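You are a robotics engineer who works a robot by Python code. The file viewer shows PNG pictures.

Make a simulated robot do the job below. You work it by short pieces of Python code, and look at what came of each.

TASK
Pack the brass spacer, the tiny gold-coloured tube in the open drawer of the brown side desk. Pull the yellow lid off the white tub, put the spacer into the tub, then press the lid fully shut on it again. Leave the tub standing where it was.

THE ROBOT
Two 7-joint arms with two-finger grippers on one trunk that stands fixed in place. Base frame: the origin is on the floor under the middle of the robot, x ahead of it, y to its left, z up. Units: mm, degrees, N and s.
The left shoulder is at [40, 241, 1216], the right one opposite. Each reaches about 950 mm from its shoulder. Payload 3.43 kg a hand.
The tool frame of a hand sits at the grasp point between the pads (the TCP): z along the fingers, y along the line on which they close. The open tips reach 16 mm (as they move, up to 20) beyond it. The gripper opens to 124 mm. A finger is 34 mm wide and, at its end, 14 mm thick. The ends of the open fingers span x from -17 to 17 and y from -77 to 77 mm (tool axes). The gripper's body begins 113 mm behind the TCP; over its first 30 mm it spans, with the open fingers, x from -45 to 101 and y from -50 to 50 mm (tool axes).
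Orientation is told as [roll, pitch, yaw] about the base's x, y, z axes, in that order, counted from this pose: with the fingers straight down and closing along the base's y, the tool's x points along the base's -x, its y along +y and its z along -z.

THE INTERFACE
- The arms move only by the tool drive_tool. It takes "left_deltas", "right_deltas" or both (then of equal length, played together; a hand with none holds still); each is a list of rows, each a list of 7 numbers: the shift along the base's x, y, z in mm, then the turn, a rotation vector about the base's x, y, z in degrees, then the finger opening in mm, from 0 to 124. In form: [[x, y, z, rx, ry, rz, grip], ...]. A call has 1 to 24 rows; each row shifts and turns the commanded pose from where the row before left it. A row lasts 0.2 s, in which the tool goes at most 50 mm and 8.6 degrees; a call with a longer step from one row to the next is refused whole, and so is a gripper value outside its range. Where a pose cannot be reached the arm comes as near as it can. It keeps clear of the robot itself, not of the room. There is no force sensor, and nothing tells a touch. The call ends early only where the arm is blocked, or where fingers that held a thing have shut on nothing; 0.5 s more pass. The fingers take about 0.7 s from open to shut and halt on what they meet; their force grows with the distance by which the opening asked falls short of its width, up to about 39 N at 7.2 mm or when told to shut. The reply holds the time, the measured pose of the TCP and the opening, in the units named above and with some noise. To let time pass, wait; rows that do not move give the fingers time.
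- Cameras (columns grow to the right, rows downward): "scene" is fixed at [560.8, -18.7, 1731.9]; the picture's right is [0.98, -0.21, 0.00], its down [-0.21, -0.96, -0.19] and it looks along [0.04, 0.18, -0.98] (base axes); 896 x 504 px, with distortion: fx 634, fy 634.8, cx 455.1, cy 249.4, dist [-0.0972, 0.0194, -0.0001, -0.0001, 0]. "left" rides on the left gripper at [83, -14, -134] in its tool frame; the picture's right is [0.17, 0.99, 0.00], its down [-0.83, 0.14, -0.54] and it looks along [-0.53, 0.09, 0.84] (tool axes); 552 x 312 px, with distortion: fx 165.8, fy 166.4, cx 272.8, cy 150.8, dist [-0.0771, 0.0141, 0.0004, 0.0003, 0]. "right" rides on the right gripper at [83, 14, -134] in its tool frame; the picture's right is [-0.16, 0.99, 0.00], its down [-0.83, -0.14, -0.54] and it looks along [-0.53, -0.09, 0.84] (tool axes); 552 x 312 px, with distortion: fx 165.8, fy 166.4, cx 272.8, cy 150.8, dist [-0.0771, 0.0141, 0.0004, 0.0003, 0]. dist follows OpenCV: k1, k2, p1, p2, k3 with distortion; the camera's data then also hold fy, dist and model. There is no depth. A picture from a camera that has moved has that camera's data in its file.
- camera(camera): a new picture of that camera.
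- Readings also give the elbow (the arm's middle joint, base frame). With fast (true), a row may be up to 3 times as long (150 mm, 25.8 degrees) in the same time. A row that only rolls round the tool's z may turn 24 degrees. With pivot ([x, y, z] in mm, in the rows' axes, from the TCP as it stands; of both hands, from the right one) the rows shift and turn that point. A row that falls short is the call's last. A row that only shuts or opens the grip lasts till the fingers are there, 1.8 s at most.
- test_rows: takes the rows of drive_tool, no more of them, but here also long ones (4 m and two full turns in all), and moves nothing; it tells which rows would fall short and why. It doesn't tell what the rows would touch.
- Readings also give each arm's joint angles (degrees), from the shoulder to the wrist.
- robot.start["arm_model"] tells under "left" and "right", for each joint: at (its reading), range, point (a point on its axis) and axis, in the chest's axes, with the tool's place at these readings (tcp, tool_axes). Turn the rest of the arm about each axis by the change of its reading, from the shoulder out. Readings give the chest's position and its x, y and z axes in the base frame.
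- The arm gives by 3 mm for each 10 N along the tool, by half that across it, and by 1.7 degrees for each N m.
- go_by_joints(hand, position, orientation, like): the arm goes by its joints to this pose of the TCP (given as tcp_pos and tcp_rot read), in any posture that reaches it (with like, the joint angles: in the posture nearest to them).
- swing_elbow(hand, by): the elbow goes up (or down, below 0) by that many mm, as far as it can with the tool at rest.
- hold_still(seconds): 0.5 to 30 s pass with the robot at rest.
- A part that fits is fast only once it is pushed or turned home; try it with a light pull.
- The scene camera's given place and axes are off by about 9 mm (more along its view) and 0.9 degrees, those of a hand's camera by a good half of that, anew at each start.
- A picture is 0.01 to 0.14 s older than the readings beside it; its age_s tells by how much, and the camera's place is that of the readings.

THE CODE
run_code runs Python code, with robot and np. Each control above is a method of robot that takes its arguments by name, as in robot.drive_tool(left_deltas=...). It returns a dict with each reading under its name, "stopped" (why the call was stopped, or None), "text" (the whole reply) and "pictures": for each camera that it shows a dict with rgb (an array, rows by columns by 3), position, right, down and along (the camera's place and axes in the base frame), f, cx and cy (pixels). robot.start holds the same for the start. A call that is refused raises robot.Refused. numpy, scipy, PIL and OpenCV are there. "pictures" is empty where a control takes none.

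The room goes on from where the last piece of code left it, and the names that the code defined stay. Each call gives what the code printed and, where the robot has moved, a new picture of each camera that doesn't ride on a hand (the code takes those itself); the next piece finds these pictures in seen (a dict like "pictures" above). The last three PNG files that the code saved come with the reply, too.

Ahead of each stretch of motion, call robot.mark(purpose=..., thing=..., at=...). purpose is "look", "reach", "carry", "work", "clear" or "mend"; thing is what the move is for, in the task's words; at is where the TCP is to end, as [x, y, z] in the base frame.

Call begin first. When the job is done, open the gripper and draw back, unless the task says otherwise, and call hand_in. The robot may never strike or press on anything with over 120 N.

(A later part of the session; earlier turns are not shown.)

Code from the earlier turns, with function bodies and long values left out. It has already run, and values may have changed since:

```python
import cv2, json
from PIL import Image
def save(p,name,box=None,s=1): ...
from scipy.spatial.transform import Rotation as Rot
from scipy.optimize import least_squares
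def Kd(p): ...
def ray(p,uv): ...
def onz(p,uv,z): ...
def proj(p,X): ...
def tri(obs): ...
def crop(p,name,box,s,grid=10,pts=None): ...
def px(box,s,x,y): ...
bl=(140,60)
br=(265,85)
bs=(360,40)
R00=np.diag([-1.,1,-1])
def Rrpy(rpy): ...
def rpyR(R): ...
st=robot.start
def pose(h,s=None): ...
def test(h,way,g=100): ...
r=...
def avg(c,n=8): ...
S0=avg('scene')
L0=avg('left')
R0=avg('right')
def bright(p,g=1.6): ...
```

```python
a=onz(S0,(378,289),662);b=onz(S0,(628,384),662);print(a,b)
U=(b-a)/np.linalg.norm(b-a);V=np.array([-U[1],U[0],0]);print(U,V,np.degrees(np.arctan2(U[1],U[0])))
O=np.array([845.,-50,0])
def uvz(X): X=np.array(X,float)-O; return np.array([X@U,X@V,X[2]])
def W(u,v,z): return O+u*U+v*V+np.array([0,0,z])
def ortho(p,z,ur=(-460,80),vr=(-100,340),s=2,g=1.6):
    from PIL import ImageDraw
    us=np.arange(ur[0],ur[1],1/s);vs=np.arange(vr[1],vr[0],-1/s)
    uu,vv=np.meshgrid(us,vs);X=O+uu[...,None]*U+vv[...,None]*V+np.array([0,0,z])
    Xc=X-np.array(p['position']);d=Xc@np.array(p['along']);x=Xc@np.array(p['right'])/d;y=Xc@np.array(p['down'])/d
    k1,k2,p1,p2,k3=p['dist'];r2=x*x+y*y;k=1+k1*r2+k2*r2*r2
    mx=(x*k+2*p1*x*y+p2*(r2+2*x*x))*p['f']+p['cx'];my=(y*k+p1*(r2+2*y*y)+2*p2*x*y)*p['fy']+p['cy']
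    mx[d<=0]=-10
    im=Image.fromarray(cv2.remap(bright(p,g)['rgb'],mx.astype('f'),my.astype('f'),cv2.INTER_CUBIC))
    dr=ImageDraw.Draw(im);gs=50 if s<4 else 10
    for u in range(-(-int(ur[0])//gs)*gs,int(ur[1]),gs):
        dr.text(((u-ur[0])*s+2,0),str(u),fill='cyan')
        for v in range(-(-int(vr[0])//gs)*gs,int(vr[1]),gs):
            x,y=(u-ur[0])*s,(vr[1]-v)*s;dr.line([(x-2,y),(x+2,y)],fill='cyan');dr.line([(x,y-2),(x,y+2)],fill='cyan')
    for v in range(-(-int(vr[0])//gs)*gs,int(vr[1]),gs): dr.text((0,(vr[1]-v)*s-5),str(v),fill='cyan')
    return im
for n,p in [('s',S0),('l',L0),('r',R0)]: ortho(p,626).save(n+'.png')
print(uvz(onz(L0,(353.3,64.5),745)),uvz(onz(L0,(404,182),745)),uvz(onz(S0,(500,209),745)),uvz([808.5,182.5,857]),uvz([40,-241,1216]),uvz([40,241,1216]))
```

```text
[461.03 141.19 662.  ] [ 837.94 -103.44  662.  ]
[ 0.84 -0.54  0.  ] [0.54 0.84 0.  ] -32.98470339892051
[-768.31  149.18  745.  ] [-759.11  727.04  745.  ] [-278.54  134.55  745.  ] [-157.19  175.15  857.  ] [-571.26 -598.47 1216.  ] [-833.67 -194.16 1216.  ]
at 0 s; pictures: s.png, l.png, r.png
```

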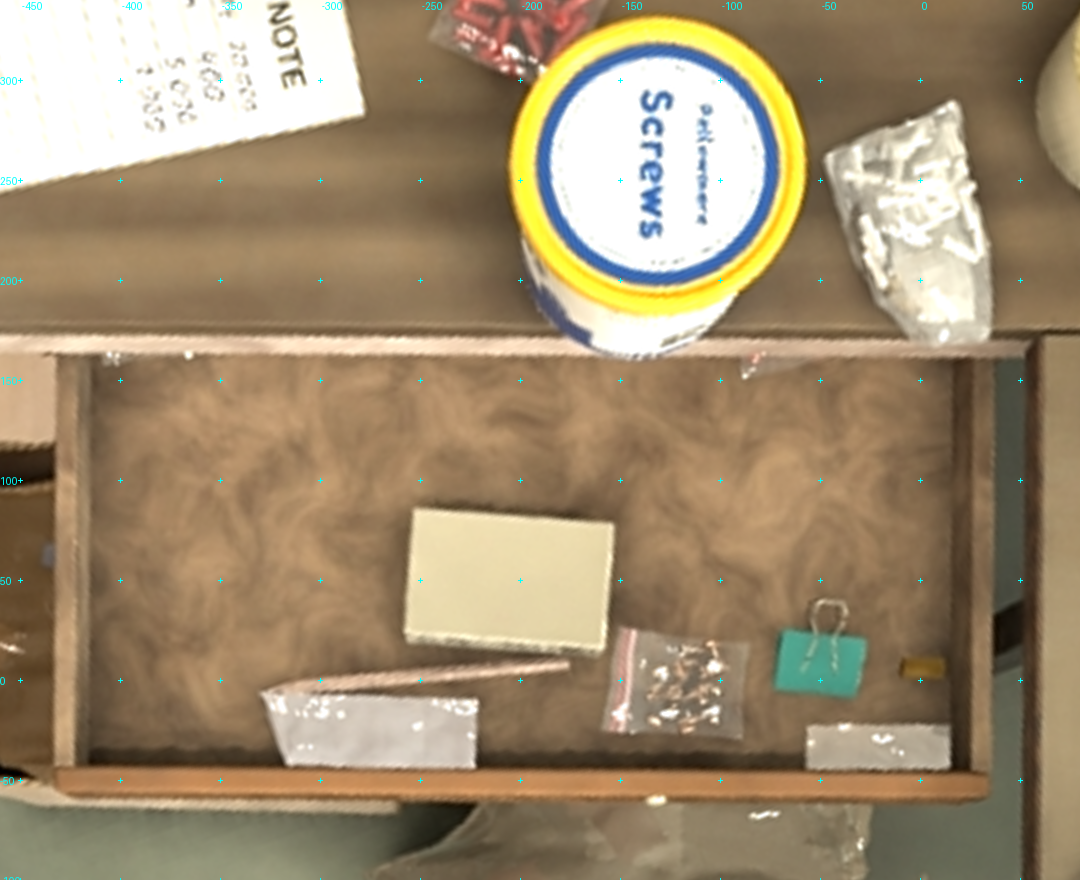

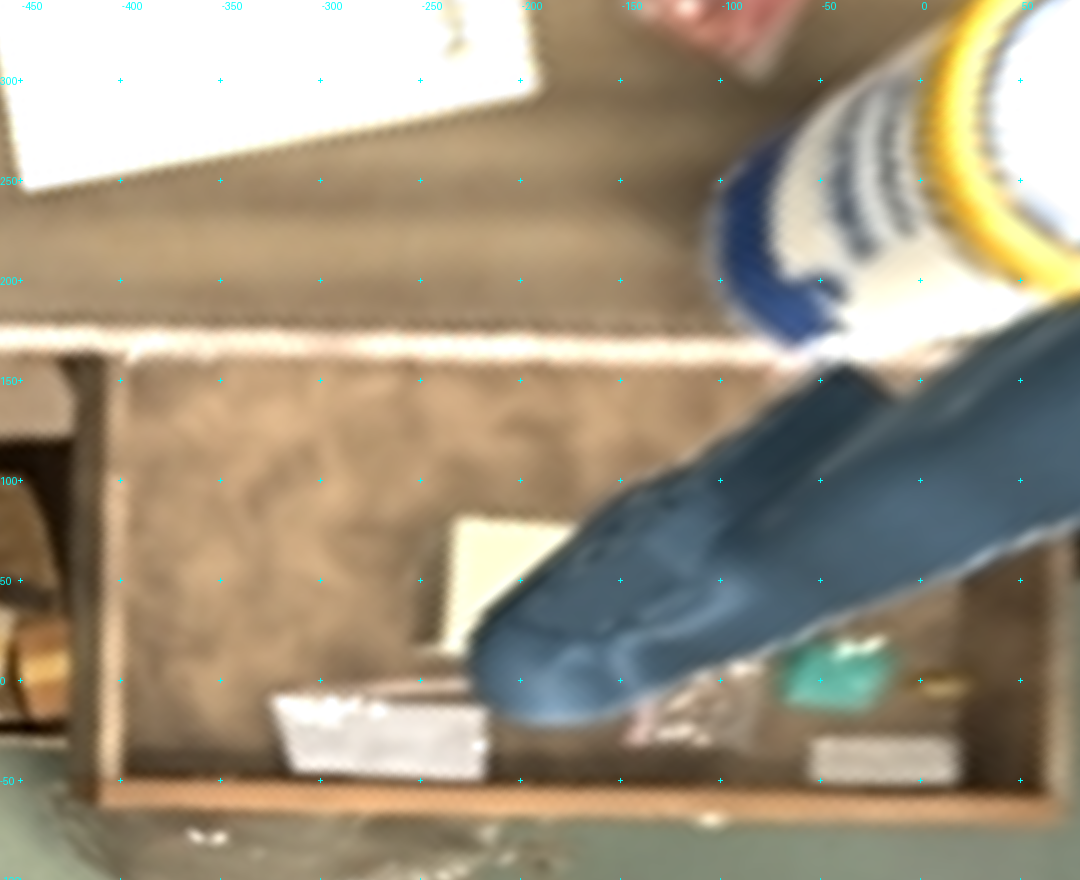

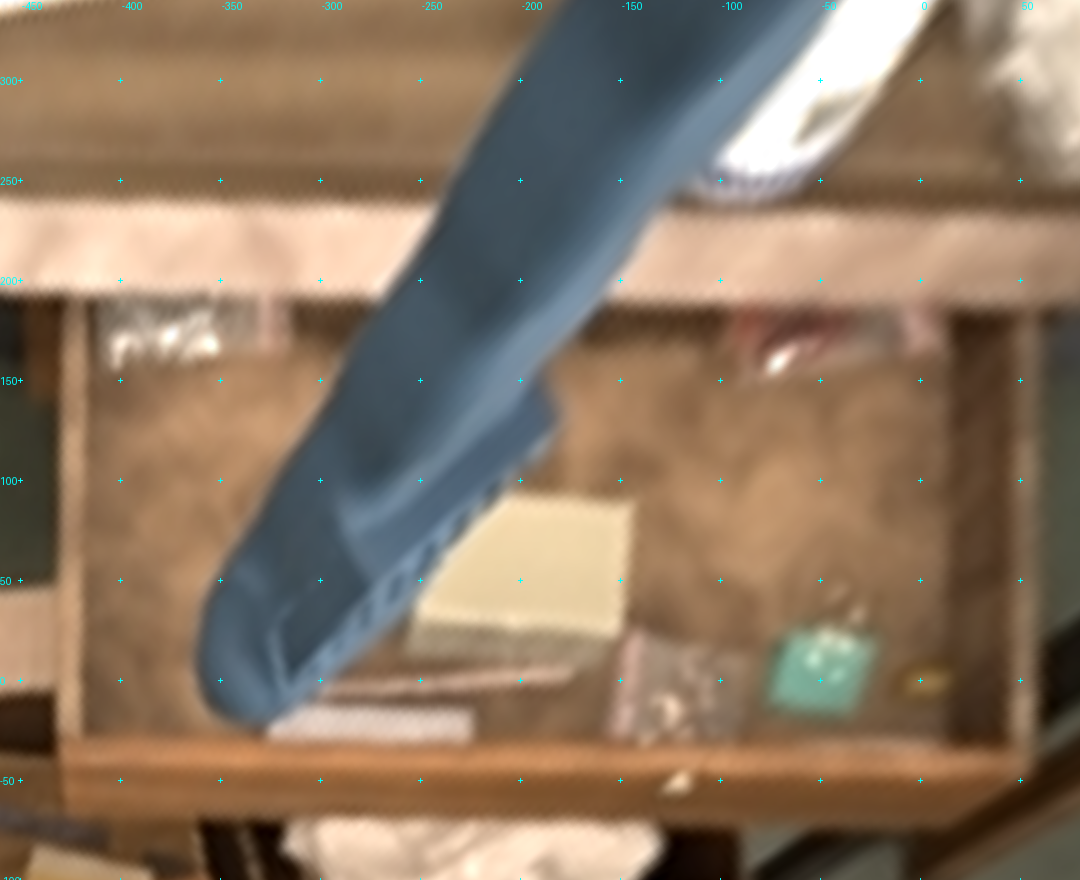

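```python
crop(bright(S0,1.4),'s.png',(430,245,590,360),8,10)
crop(bright(S0,1.5),'s2.png',(620,150,830,500),3,20)
crop(bright(R0,1.4),'r.png',(105,120,320,285),6,20)
```

```text
at 0 s; pictures: s.png, s2.png, r.png
```

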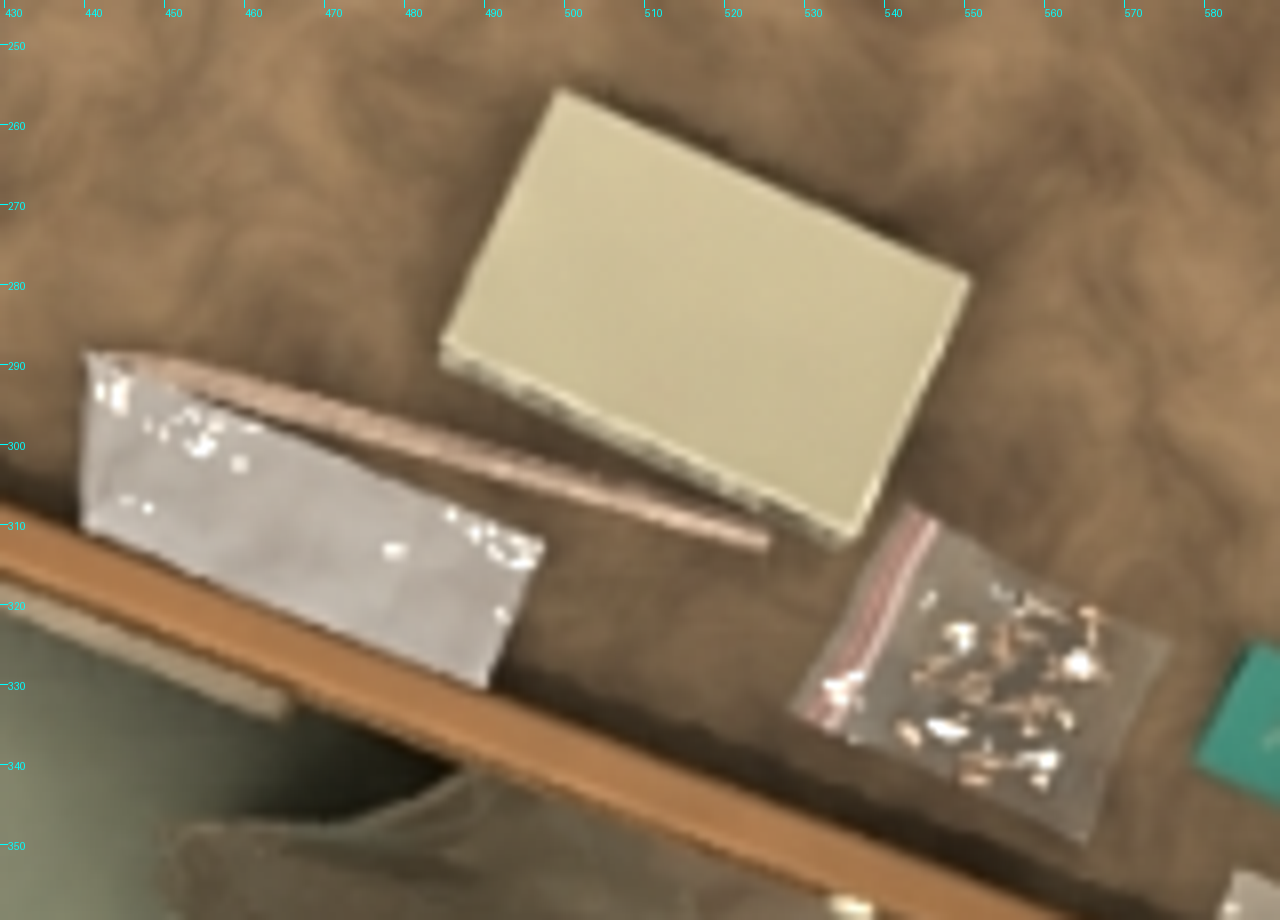

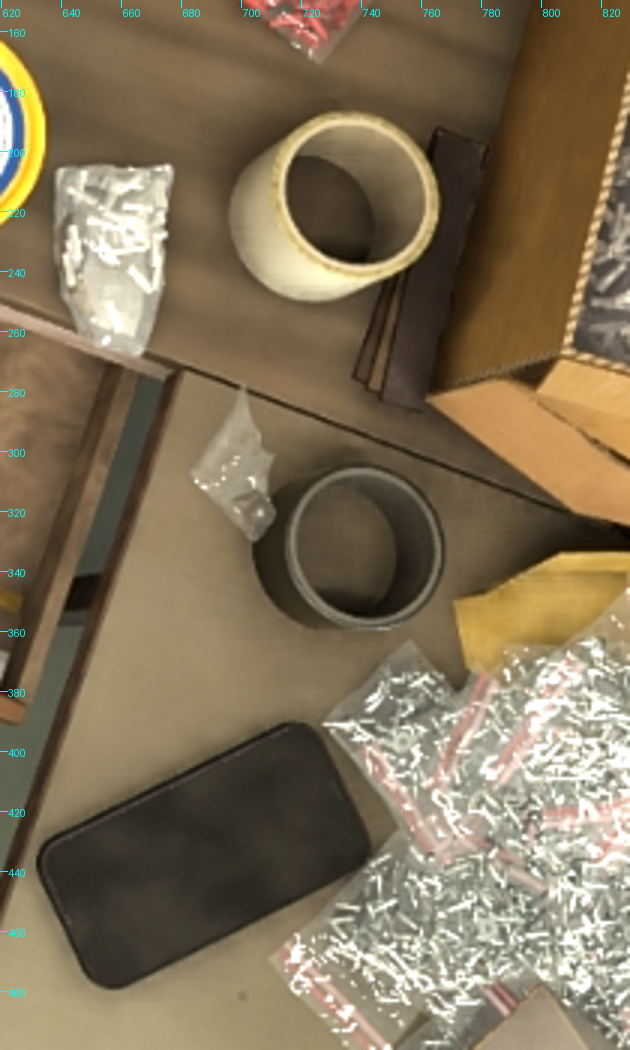

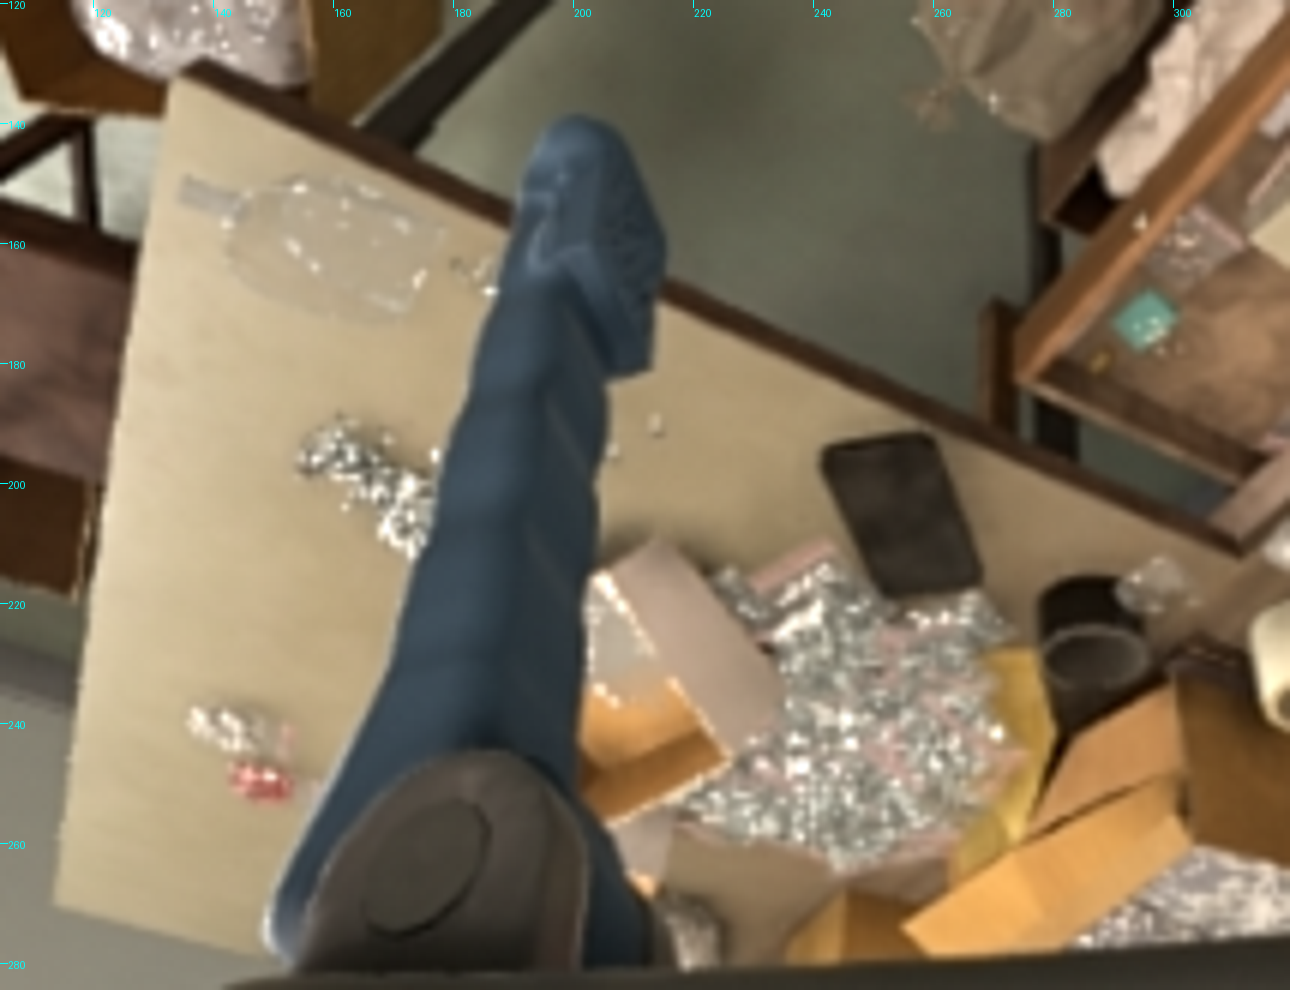

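```python
S1=avg('scene',24)
f=S1['rgbf'];
yel=(f[...,1]-f[...,2])/(f[...,1]+f[...,2]+5)
im=np.clip((yel-0.05)/0.35*255,0,255).astype(np.uint8)
crop({'rgb':np.dstack([im]*3)},'s.png',(365,170,685,400),4,20)
crop(bright(S1,2.0),'s2.png',(370,175,530,345),7,20)
crop(bright(S1,2.0),'s3.png',(505,225,670,395),7,20)
```

```text
at 0 s; pictures: s.png, s2.png, s3.png
```

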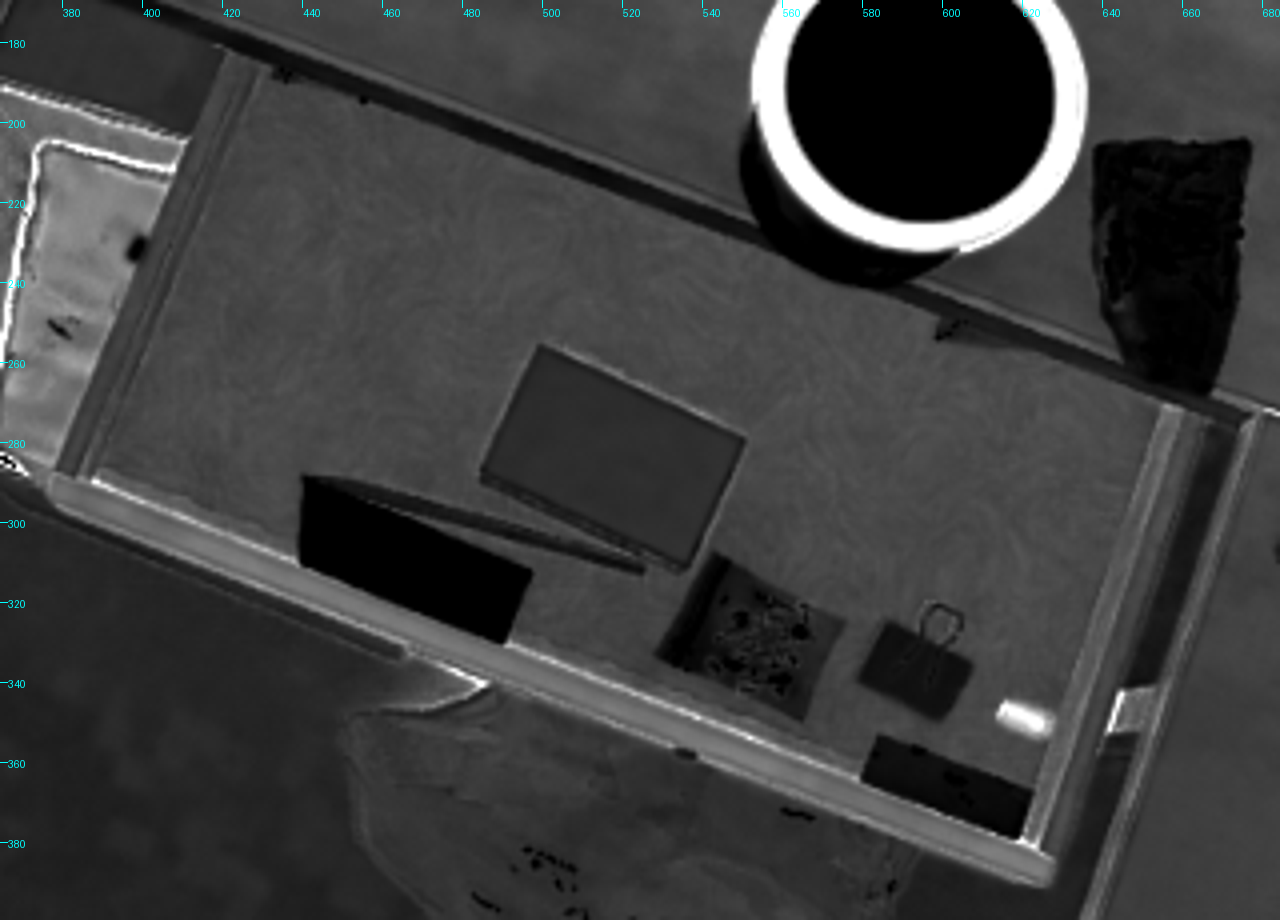

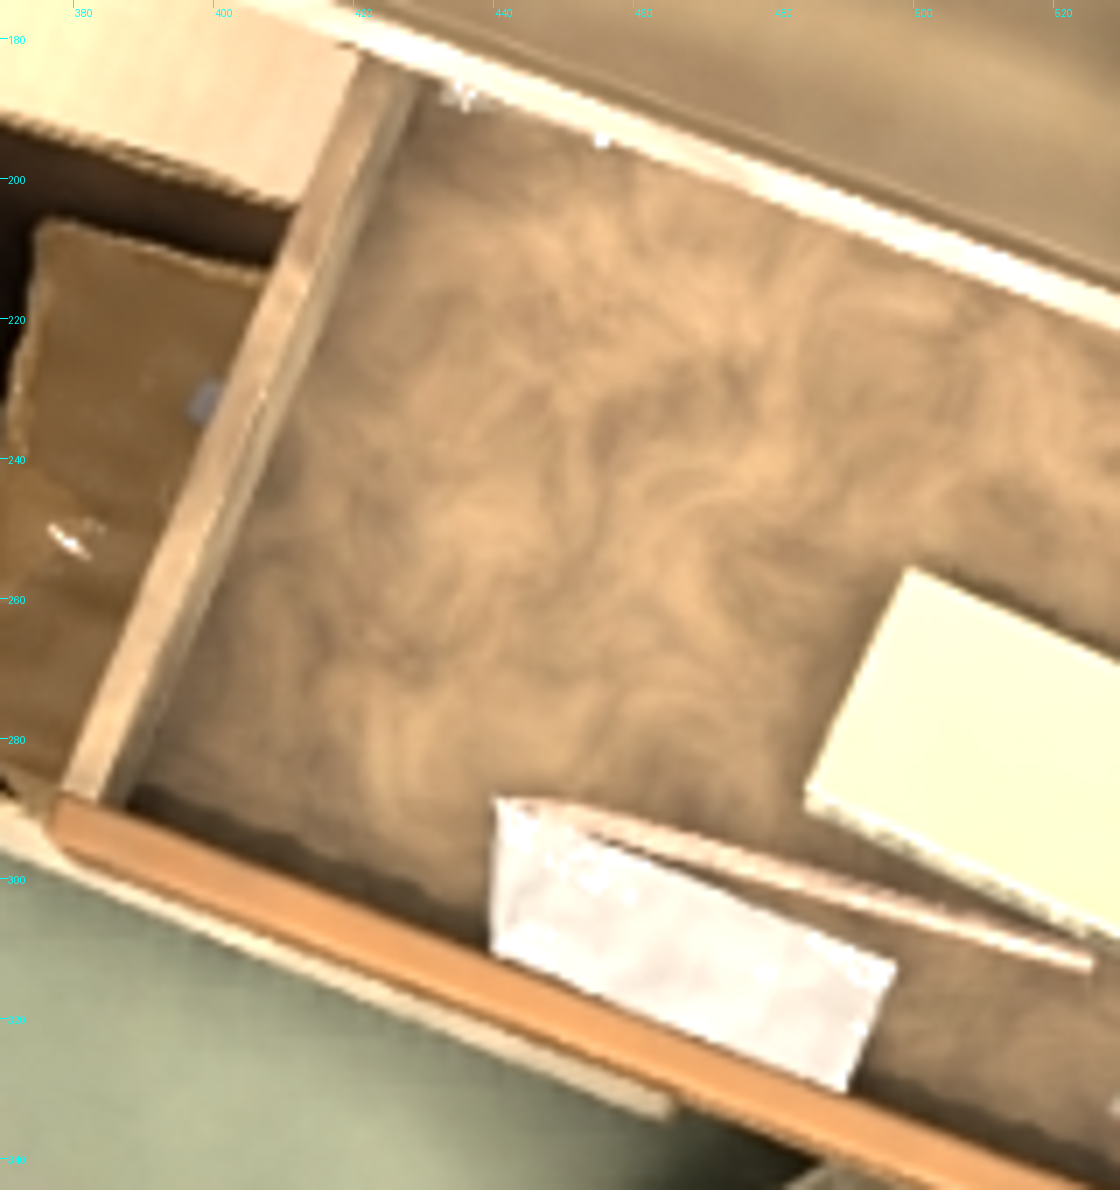

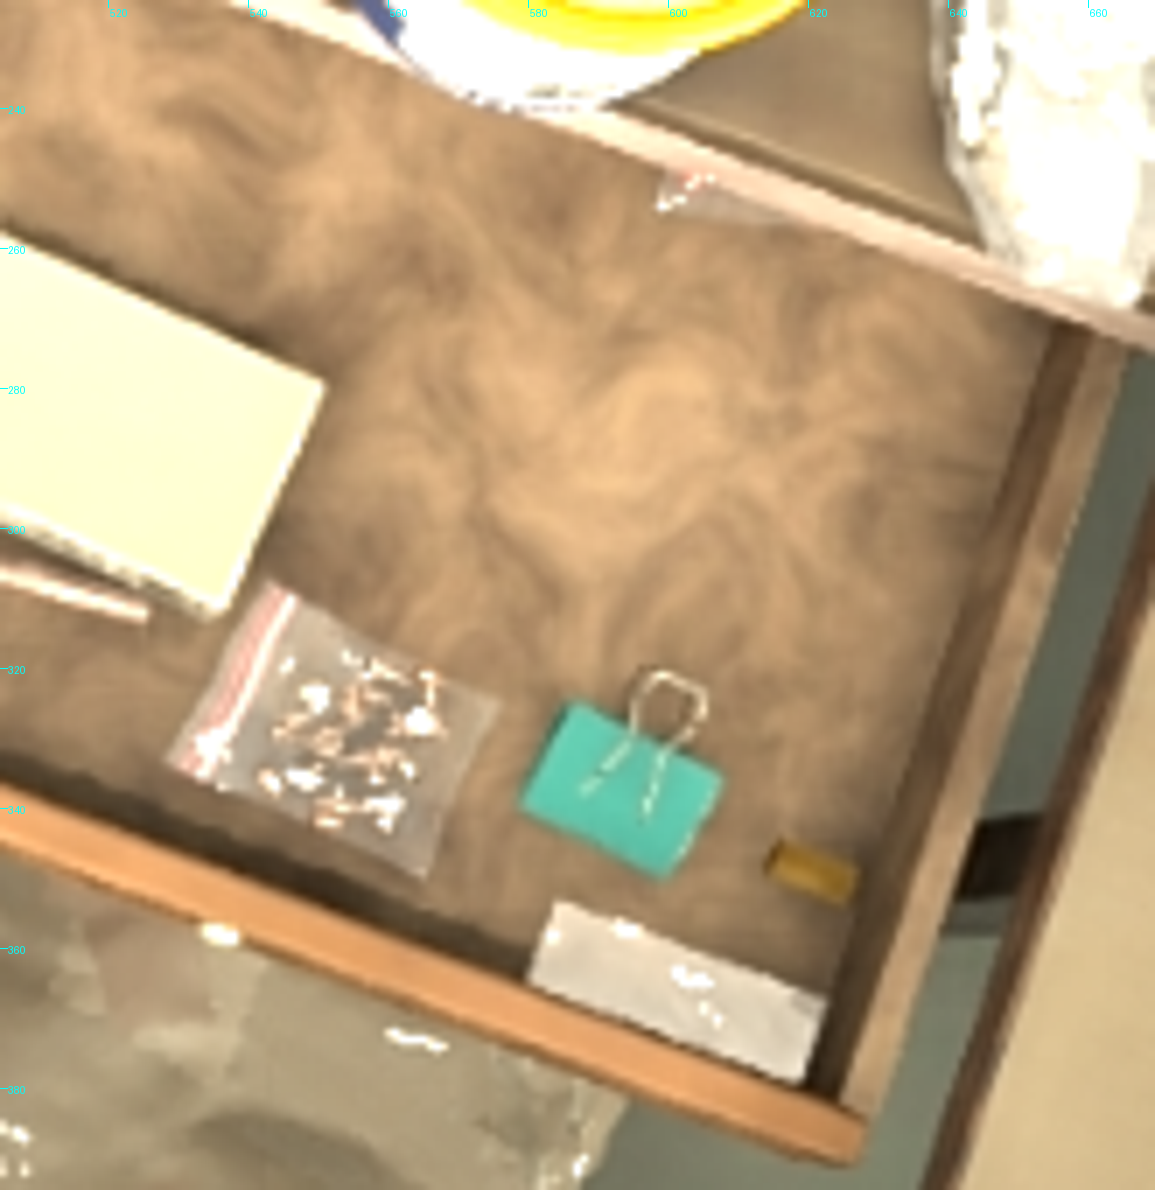

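```python
AM=robot.start['arm_model'];CH=np.array([0,0,1215.5])
def fk(h,q,full=False):
    m=AM[h];R=np.eye(3);t=np.zeros(3);pts=[]
    for i in range(7):
        a=np.array(m['axis'][i],float);a/=np.linalg.norm(a);p=np.array(m['point'][i],float)
        pts.append(R@p+t+CH)
        Q=Rot.from_rotvec(a*np.radians(q[i]-m['at'][i])).as_matrix()
        t=t+R@(p-Q@p);R=R@Q
    T=R@np.array(m['tcp'])+t+CH;Rt=R@np.array(m['tool_axes']).T
    return (T,Rt,pts) if full else (T,Rt)
def ik(h,p,R,q0=None,w=0.02):
    m=AM[h];q0=np.array(st[h+'_joint angles'] if q0 is None else q0,float);rg=np.array(m['range'])
    def f(q):
        T,Q=fk(h,q);return np.r_[T-p,4*Rot.from_matrix(Q@R.T).as_rotvec(degrees=True),w*(q-q0)]
    s=least_squares(f,np.clip(q0,rg[:,0]+1.1,rg[:,1]-1.1),bounds=(rg[:,0]+1,rg[:,1]-1));return s.x,np.linalg.norm(s.fun[:6])
def Rdir(az,el,roll=0):
    # tool z points at azimuth az (base), elevation el below horizontal; roll 0 = camera under/behind, 180 = camera on top
    return Rrpy([0,-(90-el),az])@Rot.from_euler('z',roll,degrees=True).as_matrix()
for el in [90,75,60]:
  for roll in [0,180]:
    R=Rdir(-27.8,el,roll)
    print(el,roll,ik('left',W(-282,-2,643),R),test('left',[(W(-310,-2,730),R),(W(-282,-2,643),R)])['text'])
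# right: stretch toward tub
for z,el in [(815,25),(825,24)]:
  for d in [0,15,30]:
    az=np.degrees(np.arctan2(182+241,768));p=np.array([808,182,z])-d*np.array([np.cos(np.radians(az)),np.sin(np.radians(az)),0])
    print(z,d,test('right',[((600,0,950),Rdir(az,50,90)),(p,Rdir(az,el,179))])['text'],'|',test('right',[((600,0,950),Rdir(az,50,-90)),(p,Rdir(az,el,179))])['text'])
```

```text
90 0 (array([  76.97,    6.07, -133.42,   54.22,  -90.18,   52.05, -171.  ]), np.float64(16.877811076606154)) left hand would fall short: row 2 (row 2: joint 7 at its end (1 is at the shoulder); short by 73.0 mm and 0.0 degrees; another posture of the arm reaches the last pose)
90 180 (array([  52.92,    8.24,  -70.73,   45.06, -150.46,   86.74,  -17.23]), np.float64(0.0236446224570594)) every row is in reach
75 0 (array([  58.37,   20.92,  -93.18,   65.65, -136.23,   60.6 , -169.69]), np.float64(0.014959607256297547)) every row is in reach
75 180 (array([  40.54,   16.58,  -58.04,   65.67, -163.  ,   78.5 ,  -10.02]), np.float64(0.02847992652904436)) every row is in reach
60 0 (array([  52.04,   28.  ,  -90.28,   76.09, -152.99,   46.72, -152.24]), np.float64(0.017071174464486024)) every row is in reach
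60 180 (array([  35.44,   24.27,  -61.57,   76.09, -163.  ,   58.57,    5.02]), np.float64(0.06509891151478414)) every row is in reach
815 0 right hand would fall short: row 2 (row 2: joint 5 at its end (1 is at the shoulder); short by 74.0 mm and 22.0 degrees; no clear posture reaches the last pose from here) | right hand would fall short: row 2 (row 2: joint 3, 7 at its end (1 is at the shoulder); short by 252.0 mm and 77.0 degrees; no clear posture reaches the last pose from here)
815 15 right hand would fall short: row 2 (row 2: joint 5 at its end (1 is at the shoulder); short by 95.0 mm and 30.0 degrees; no clear posture reaches the last pose from here) | right hand would fall short: row 2 (row 2: joint 3, 7 at its end (1 is at the shoulder); short by 241.0 mm and 77.0 degrees; no clear posture reaches the last pose from here)
815 30 right hand would fall short: row 2 (row 2: joint 5 at its end (1 is at the shoulder); short by 105.0 mm and 34.0 degrees; another posture of the arm reaches the last pose) | right hand would fall short: row 2 (row 2: joint 3, 7 at its end (1 is at the shoulder); short by 230.0 mm and 77.0 degrees; another posture of the arm reaches the last pose)
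825 0 right hand would fall short: row 2 (row 2: joint 5 at its end (1 is at the shoulder); short by 81.0 mm and 25.0 degrees; no clear posture reaches the last pose from here) | right hand would fall short: row 2 (row 2: joint 3, 7 at its end (1 is at the shoulder); short by 248.0 mm and 77.0 degrees; no clear posture reaches the last pose from here)
825 15 right hand would fall short: row 2 (row 2: joint 5 at its end (1 is at the shoulder); short by 101.0 mm and 32.0 degrees; another posture of the arm reaches the last pose) | right hand would fall short: row 2 (row 2: joint 3, 7 at its end (1 is at the shoulder); short by 238.0 mm and 77.0 degrees; another posture of the arm reaches the last pose)
825 30 right hand would fall short: row 2 (row 2: joint 5 at its end (1 is at the shoulder); short by 107.0 mm and 35.0 degrees; another posture of the arm reaches the last pose) | right hand would fall short: row 2 (row 2: joint 3, 7 at its end (1 is at the shoulder); short by 227.0 mm and 77.0 degrees; another posture of the arm reaches the last pose)
at 0 s; pictures: scene
```

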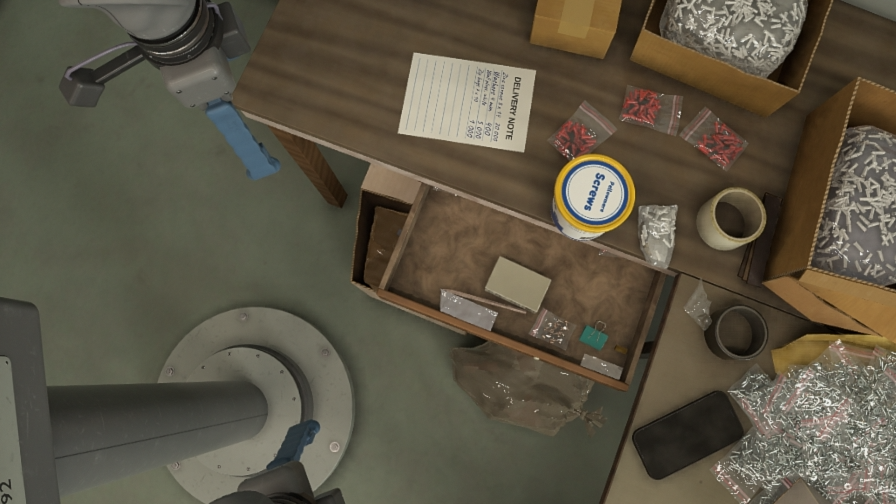

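```python
print('fan base',onz(L0,(350,180),750),onz(R0,(497,162),770))
print('fan head',tri([(L0,(392,238)),(R0,(566,212))]))
for z in [1000,1100,1200]: print(z,onz(L0,(368,231),z),onz(R0,(519,205),z))
def plan(h,way,v=45,w=7.5,s=None,ease=True):
    """way: list of (pos,R,grip); rows along it from the commanded pose"""
    p,R,g=CMD[h] if s is None else s
    rows=[]
    for k,(q,Q,gg) in enumerate(way):
        q=np.array(q,float);Q=R if Q is None else Q;gg=g if gg is None else gg
        rv=Rot.from_matrix(Q@R.T).as_rotvec(degrees=True);d=q-p
        n=max(1,int(np.ceil(max(np.linalg.norm(d)/v,np.linalg.norm(rv)/w))))
        for i in range(n): rows.append([*map(float,d/n),*map(float,rv/n),float(gg)])
        p,R,g=q,Q,gg
    return rows,(p,R,g)
CMD={h:(*pose(h),124.) for h in ['left','right']}
def show(r,hs=('left','right')):
    print('stopped:',r['stopped'],'t',r['time_s'])
    for h in hs: print(h,r[h+'_tcp_pos'],'uvz',uvz(r[h+'_tcp_pos']),r[h+'_tcp_rot'],'grip',r[h+'_grip_width'],'q',r[h+'_joint angles'],'elbow',r[h+'_elbow'],'err',np.array(r[h+'_tcp_pos'])-CMD[h][0])
def move(h,way,v=45,w=7.5,check=True,dry=False):
    global st
    rows,end=plan(h,way,v,w)
    assert len(rows)<=24,len(rows)
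    if check or dry:
        t=robot.test_rows(**{h+'_deltas':rows})
        if dry or not t.get('every row is in reach',False) is True and 'every row is in reach' not in t['text']:
            print(len(rows),'rows:',t['text']);return None
    st=robot.drive_tool(**{h+'_deltas':rows})
    CMD[h]=end
    show(st,(h,))
    if st['stopped']: print(st['text']);CMD[h]=(*pose(h),end[2])
    return st
Rp=Rdir(-27.8,62,0)
move('left',[(W(-345,-25,715),Rp,45)],dry=True)
q,e=ik('left',W(-345,-25,715),Rp);print(q,fk('left',q,True)[2])
```

```text
fan base [665.09 720.98 750.  ] [654.29 697.04 770.  ]
fan head (array([ 908.16, 1128.23,  804.99]), [array([ 0.2, -1.5]), array([1.1, 1.9])])
1000 [ 651.81  663.31 1000.  ] [ 591.17  407.05 1000.  ]
1100 [ 525.55  511.38 1100.  ] [ 456.42  152.91 1100.  ]
1200 [ 399.3   359.44 1200.  ] [ 321.67 -101.24 1200.  ]
11 rows: every row is in reach
[  57.08   38.97  -93.31  100.42 -159.28   60.78 -146.3 ] [array([  40. ,  168.3, 1215.5]), array([  40. ,  241.2, 1215.5]), array([ 111.78,  310.35, 1169.08]), array([ 294.53,  447.33, 1048.59]), array([ 356.73,  368.88, 1000.72]), array([440.33, 170.44, 931.38]), array([463.13, 158.36, 882.81])]
at 0 s; pictures: scene
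```

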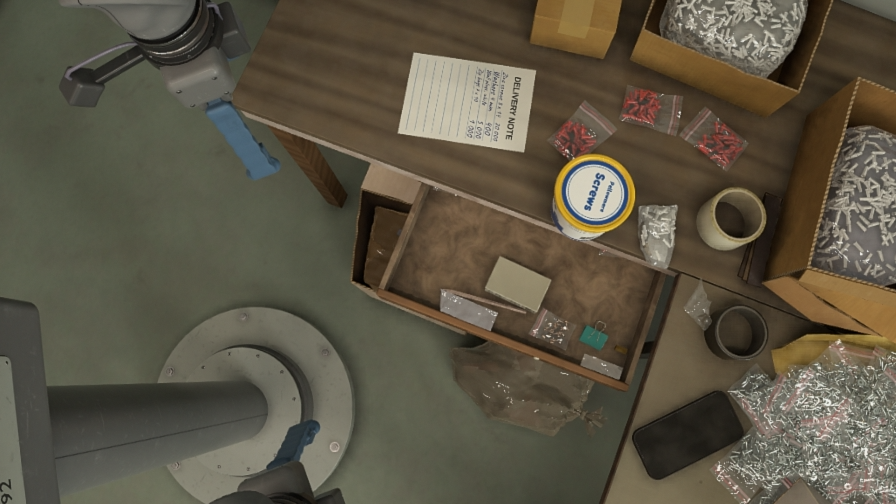

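```python
robot.mark(purpose='reach',thing='open drawer of the side desk',at=W(-345,-25,715).tolist())
move('left',[(W(-385,0,850),Rdir(-16,68,0),70)])
L1=avg('left',4);S2=avg('scene',4);st1=st
save(L1,'l.png',None,2)
```

```text
stopped: None t 2.2
left [520.7, 157.7, 852.3] uvz [-385.1    -2.33  852.3 ] [0.1, -21.8, -16.2] grip 70.4 q [75.4, 46.4, -95.6, 116.7, -149.2, 81.7, -142.1] elbow [303.6, 484.5, 1141.0] err [-1.36 -1.9   2.3 ]
at 2 s; pictures: scene, l.png
```

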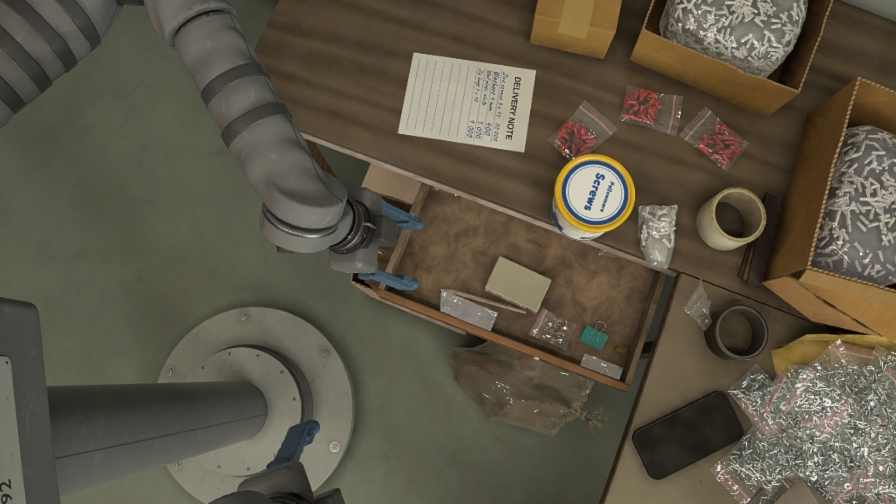

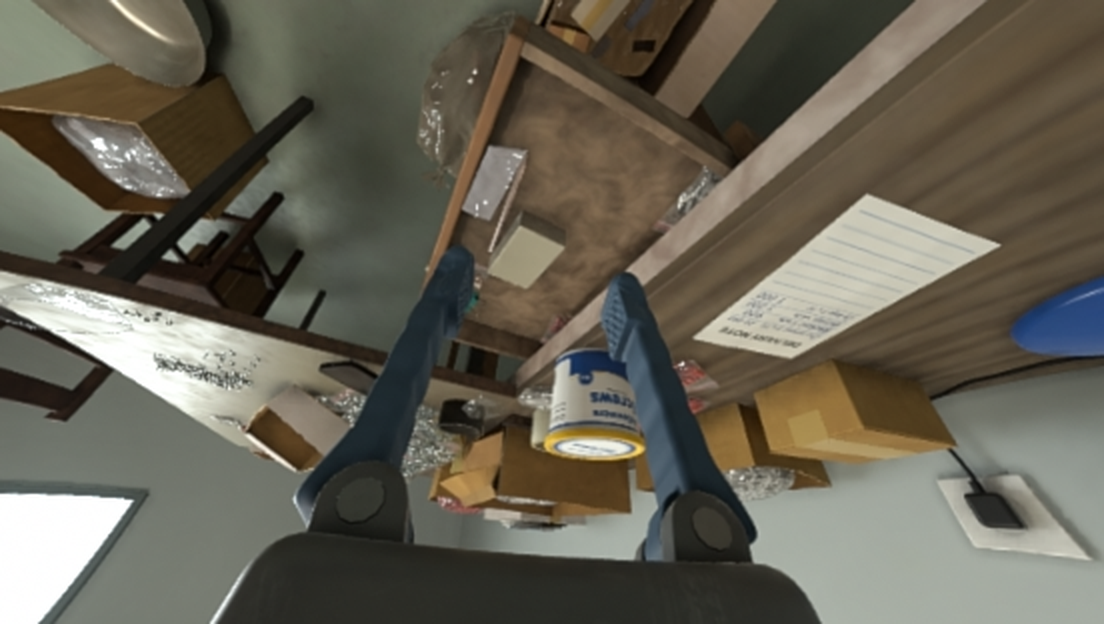

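```python
crop(bright(L1,1.4),'l.png',(205,0,385,190),6,10)
crop(bright(L1,1.1),'l2.png',(255,85,510,240),5,10)
crop(bright(S2,1.4),'s.png',(345,175,455,315),8,10)
```

```text
at 2 s; pictures: l.png, l2.png, s.png
```

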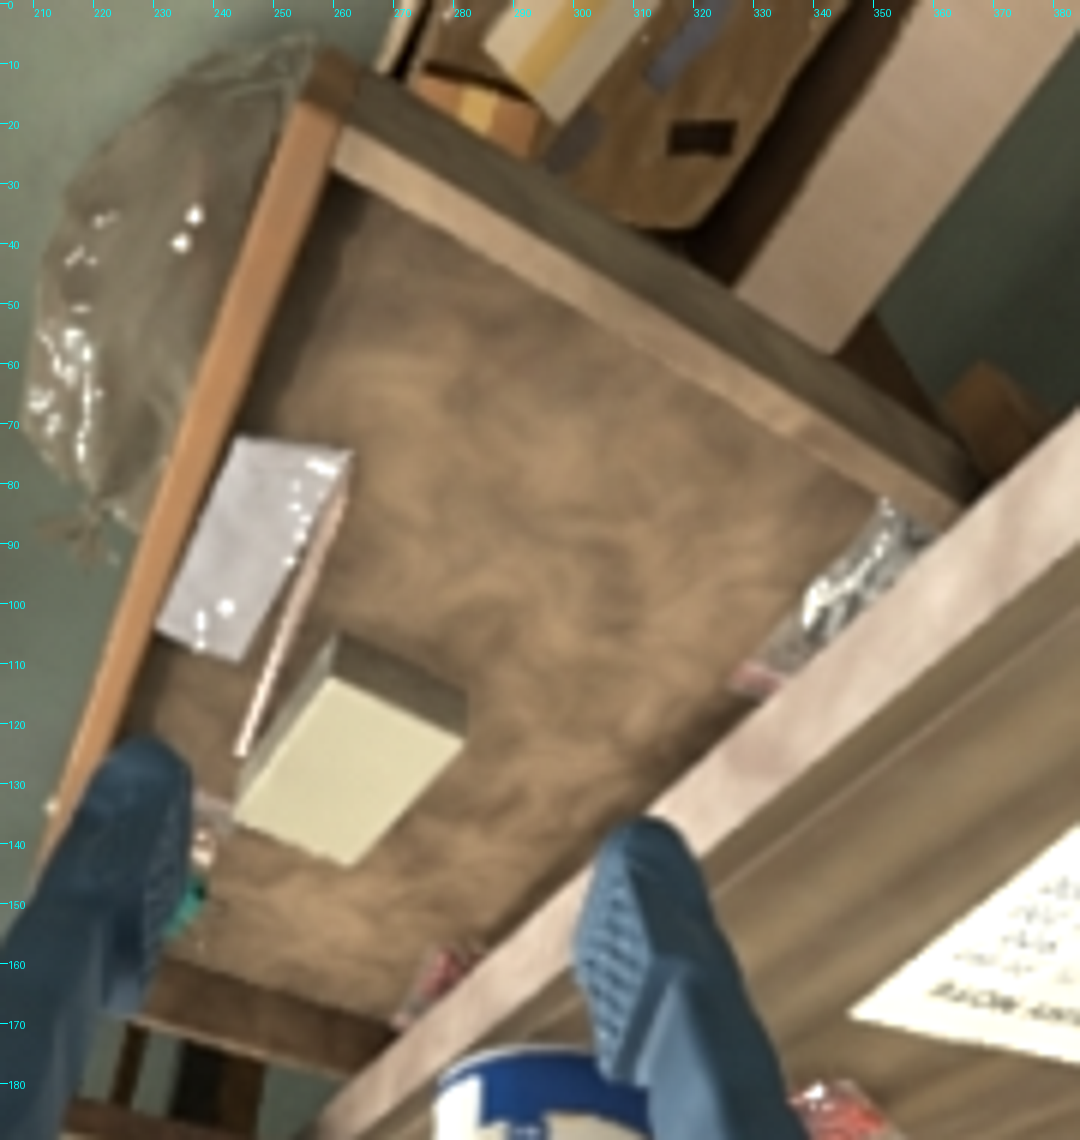

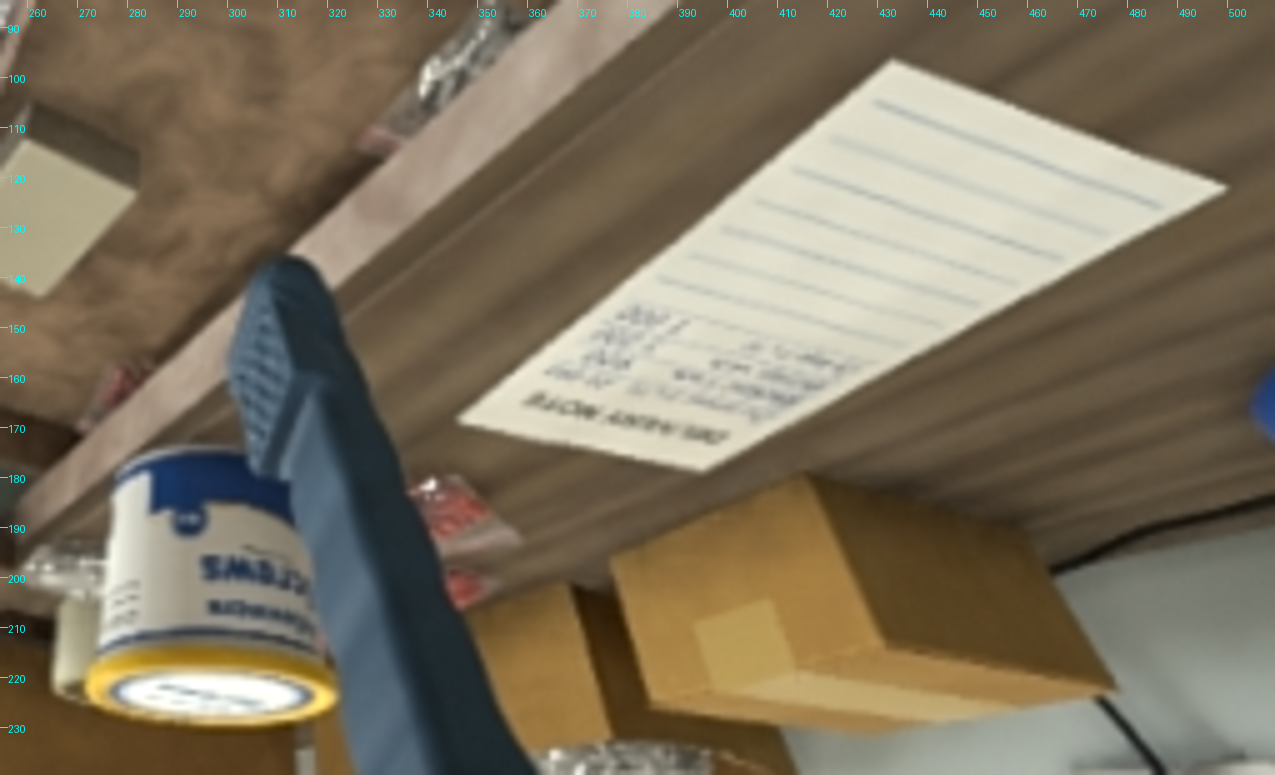

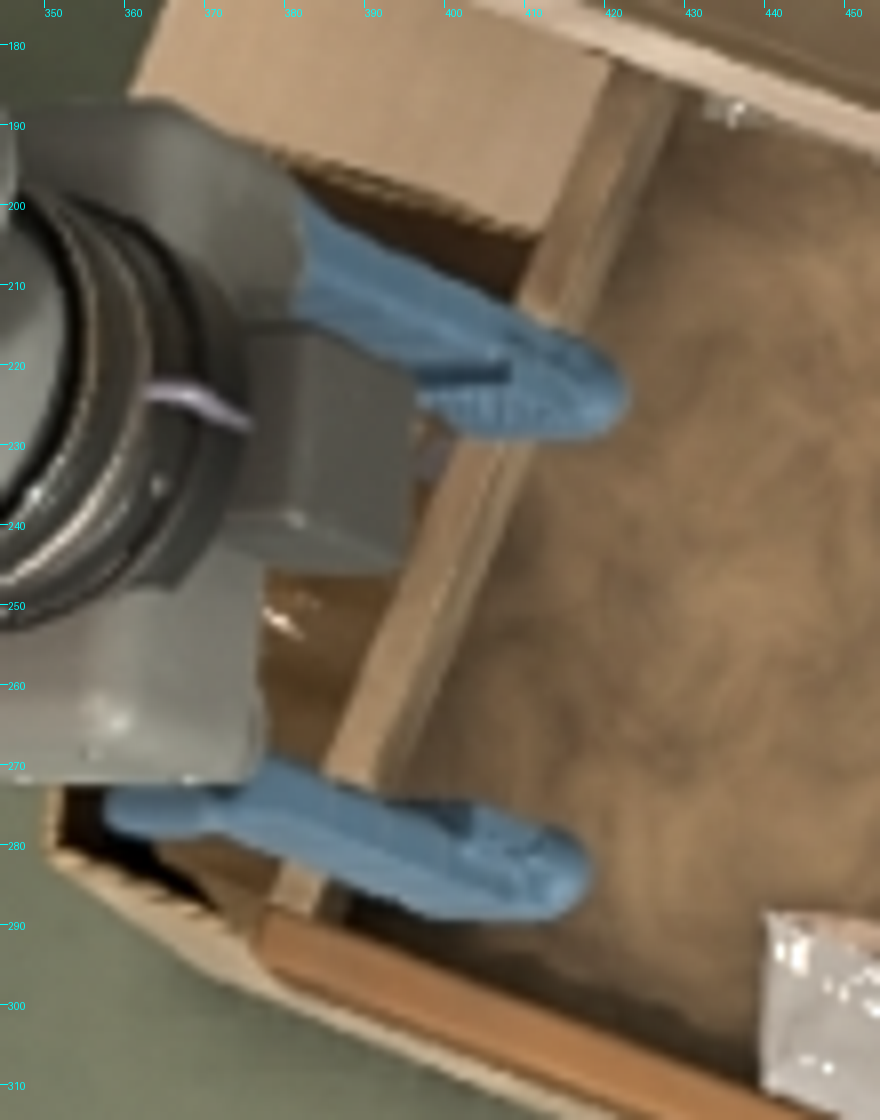

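```python
PIC={'S0':(S0,'scene'),'L0':(L0,'left'),'R0':(R0,'right'),'L1':(L1,'left')}
b1=(205,0);b2=(255,85);b3=(430,245);b4=(150,72);b5=(268,90)
OB={
'p1':{'S0':px(bs,3,114,279),'L0':px(bl,6,858,435),'R0':px(br,6,955,281),'L1':px(b2,5,893,59)},
'p2':{'S0':px(bs,3,160,37),'L0':px(bl,6,1032,576),'R0':px(br,6,1128,368),'L1':px(b2,5,1230,187)},
'p3':{'S0':px(bs,3,528,91),'L0':px(bl,6,812,764),'R0':px(br,6,864,616),'L1':px(b2,5,706,472)},
'p4':{'S0':px(bs,3,492,337),'L0':px(bl,6,642,657),'R0':px(br,6,701,561),'L1':px(b2,5,455,421)},
'spacer':{'S0':(620.3,349.0),'L0':px(b4,9,203,711),'R0':px(b5,8,163,721)},
'clip':{'S0':px(bs,3,702,893),'L0':px(bl,6,239,514),'R0':px(br,6,186,531)},
'padBR':{'S0':px(b3,8,971,278),'R0':px(b5,8,445,618),'L1':px(b1,6,348,867)},
'padBL':{'S0':px(b3,8,561,87),'L0':px(b4,9,630,560),'L1':px(b1,6,464,742)},
'padFL':{'S0':px(b3,8,441,345),'L1':px(b1,6,329,676)},
'padFR':{'S0':px(b3,8,853,537),'R0':px(b5,8,362,558),'L1':px(b1,6,234,817)},
'film1':{'S0':px(b3,8,84,349),'L0':px(b4,9,620,297),'L1':px(b1,6,353,451)},
'film2':{'S0':px(b3,8,546,541),'L0':px(b4,9,459,435),'L1':px(b1,6,238,661),'R0':px(b5,8,391,425)},
'film3':{'S0':px(b3,8,82,530),'L0':px(b4,9,540,248),'L1':px(b1,6,236,436)},
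'film4':{'S0':px(b3,8,486,691),'L0':px(b4,9,396,375),'L1':px(b1,6,155,628)},
'penend':{'S0':px(b3,8,769,544),'L1':px(b1,6,240,756),'R0':px(b5,8,362,513)},
'lock':{'S0':(535.8,357.7),'L0':(173.8,126),'R0':(294.7,156.5),'L1':px(b1,6,52,807)},
'drL':{'S0':px((345,175),8,251,970),'L1':px(b1,6,297,97)},
'drLi':{'S0':px((345,175),8,313,918),'L1':px(b1,6,329,170)},
'lid':{'S0':(594.6,192.2),'L0':px(bl,6,410,805),'L1':px(b2,5,211,693)},
}
KNOWN=[] # (pic, X, uv, sigma)
p_,R_=pose('left',st1);KNOWN.append(('S0',p_+R_[:,2]*11,(415.3,254),2.0))
CAL={c:np.zeros(6) for c in ['scene','left','right']}
def cor(p,c,d=None):
    d=CAL[c] if d is None else d
    A=np.stack([p['right'],p['down'],p['along']],1);u,_,vt=np.linalg.svd(A);A=u@vt
    q=dict(p);q['position']=np.array(p['position'])+A@d[:3];A=A@Rot.from_rotvec(np.radians(d[3:])).as_matrix()
    q['right'],q['down'],q['along']=A.T;return q
def bundle():
    names=list(OB);X0=[tri([(PIC[k][0],uv) for k,uv in OB[n].items()])[0] for n in names]
    sig={'scene':[5,5,9,.52,.52,.52],'left':[3,3,4,.3,.3,.3],'right':[3,3,4,.3,.3,.3]};cs=list(sig)
    def f(x):
        cal={c:x[6*i:6*i+6] for i,c in enumerate(cs)};X=dict(zip(names,x[18:].reshape(-1,3)))
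        ps={k:cor(p,c,cal[c]) for k,(p,c) in PIC.items()};r=[cal[c]/sig[c] for c in cs]
        for k in ps:
            ns=[n for n in names if k in OB[n]]
            if ns: r.append(((proj(ps[k],[X[n] for n in ns])-np.array([OB[n][k] for n in ns]))/0.45).ravel())
        for k,Y,uv,s in KNOWN: r.append((proj(ps[k],Y)[0]-uv)/s)
        for grp in [['p1','p2','p3','p4'],['padBR','padBL','padFL','padFR'],['film1','film2','film3','film4']]:
            z=np.array([X[n][2] for n in grp]);r.append((z-z.mean())/0.5)
        return np.concatenate(r)
    s=least_squares(f,np.r_[np.zeros(18),np.ravel(X0)],loss='soft_l1')
    for i,c in enumerate(cs): CAL[c]=s.x[6*i:6*i+6];print(c,CAL[c])
    sd=np.sqrt(np.diag(np.linalg.inv(s.jac.T@s.jac)))[18:].reshape(-1,3)
    X=dict(zip(names,s.x[18:].reshape(-1,3)))
    for n,e in zip(names,sd): print(n,X[n],uvz(X[n]),'sd',e,'maxres',max(np.abs(proj(cor(*PIC[k]),X[n])[0]-uv).max() for k,uv in OB[n].items()).round(1))
    return X
X=bundle();print(np.linalg.norm(X['spacer']-[40,-241,1215.5]))
```

```text
scene [-2.81 -0.17 -4.51 -0.2  -0.1   0.56]
left [ 0.56 -0.72 -5.14  0.3   0.17 -0.18]
right [ 1.17  0.87 -0.09 -0.09  0.05  0.04]
p1 [544.75 374.86 746.05] [-483.15  192.92  746.05] sd [2.86 2.67 3.37] maxres 0.5
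p2 [599.62 512.62 746.15] [-512.13  338.34  746.15] sd [3.25 3.28 3.41] maxres 0.2
p3 [795.66 434.3  746.27] [-305.05  379.38  746.27] sd [3.64 3.39 3.39] maxres 0.6
p4 [740.36 296.3  746.23] [-276.3   233.52  746.23] sd [3.28 2.83 3.35] maxres 0.5
spacer [839.13 -51.02 637.02] [ -4.37  -4.05 637.02] sd [4.07 3.08 5.14] maxres 0.4
clip [798.82 -20.34 637.09] [-54.88  -0.26 637.09] sd [3.77 2.95 4.73] maxres 0.4
padBR [747.13  91.17 660.46] [-158.95   65.14  660.46] sd [3.3  2.74 3.25] maxres 0.5
padBL [670.61 150.77 660.36] [-255.58   73.47  660.36] sd [3.01 2.62 3.26] maxres 0.3
padFL [632.93 102.36 660.4 ] [-260.84   12.35  660.4 ] sd [2.86 2.54 3.26] maxres 0.1
padFR [709.16  43.56 660.37] [-164.88    4.53  660.37] sd [3.14 2.7  3.25] maxres 0.4
film1 [559.08 121.41 633.53] [-333.15  -11.88  633.53] sd [2.78 2.49 3.69] maxres 0.4
film2 [647.02  58.57 633.24] [-225.18  -16.71  633.24] sd [3.02 2.64 3.68] maxres 0.6
film3 [549.88  83.23 633.47] [-320.08  -48.92  633.47] sd [2.7  2.52 3.69] maxres 0.4
film4 [626.83  29.66 633.34] [-226.37  -51.96  633.34] sd [2.95 2.69 3.67] maxres 0.4
penend [694.25  47.12 638.09] [-179.32   -0.61  638.09] sd [3.13 2.69 3.63] maxres 0.4
lock [689.11 -31.73 668.09] [-140.71  -69.54  668.09] sd [3.02 2.74 3.41] maxres 0.2
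drL [450.82 129.3  672.4 ] [-428.26  -64.19  672.4 ] sd [2.47 2.5  5.07] maxres 0.9
drLi [465.41 135.21 676.88] [-419.24  -51.3   676.88] sd [2.48 2.33 4.4 ] maxres 0.0
lid [806.44 180.63 854.29] [-157.9   172.46  854.29] sd [3.17 2.68 2.85] maxres 0.4
1004.6556009057889
at 2 s; pictures: none, as the robot has not moved
```

```python
robot.mark(purpose='reach',thing='open drawer of the side desk',at=W(-375,-50,712).tolist())
move('left',[(W(-375,-50,712),Rdir(-33,62,0),45)])
L2=avg('left',4);S3=avg('scene',4);st2=st
save(bright(L2,1.5),'l.png',None,2)
crop(bright(L2,1.7),'l2.png',(200,60,500,260),4,20)
```

```text
stopped: None t 3.6
left [500.3, 112.1, 712.4] uvz [-377.39  -51.69  712.4 ] [-0.1, -27.8, -32.9] grip 45.2 q [59.0, 41.4, -99.2, 106.6, -161.2, 58.6, -143.9] elbow [290.9, 458.7, 1059.9] err [-2.92 -0.11  0.4 ]
at 4 s; pictures: scene, l.png, l2.png
```

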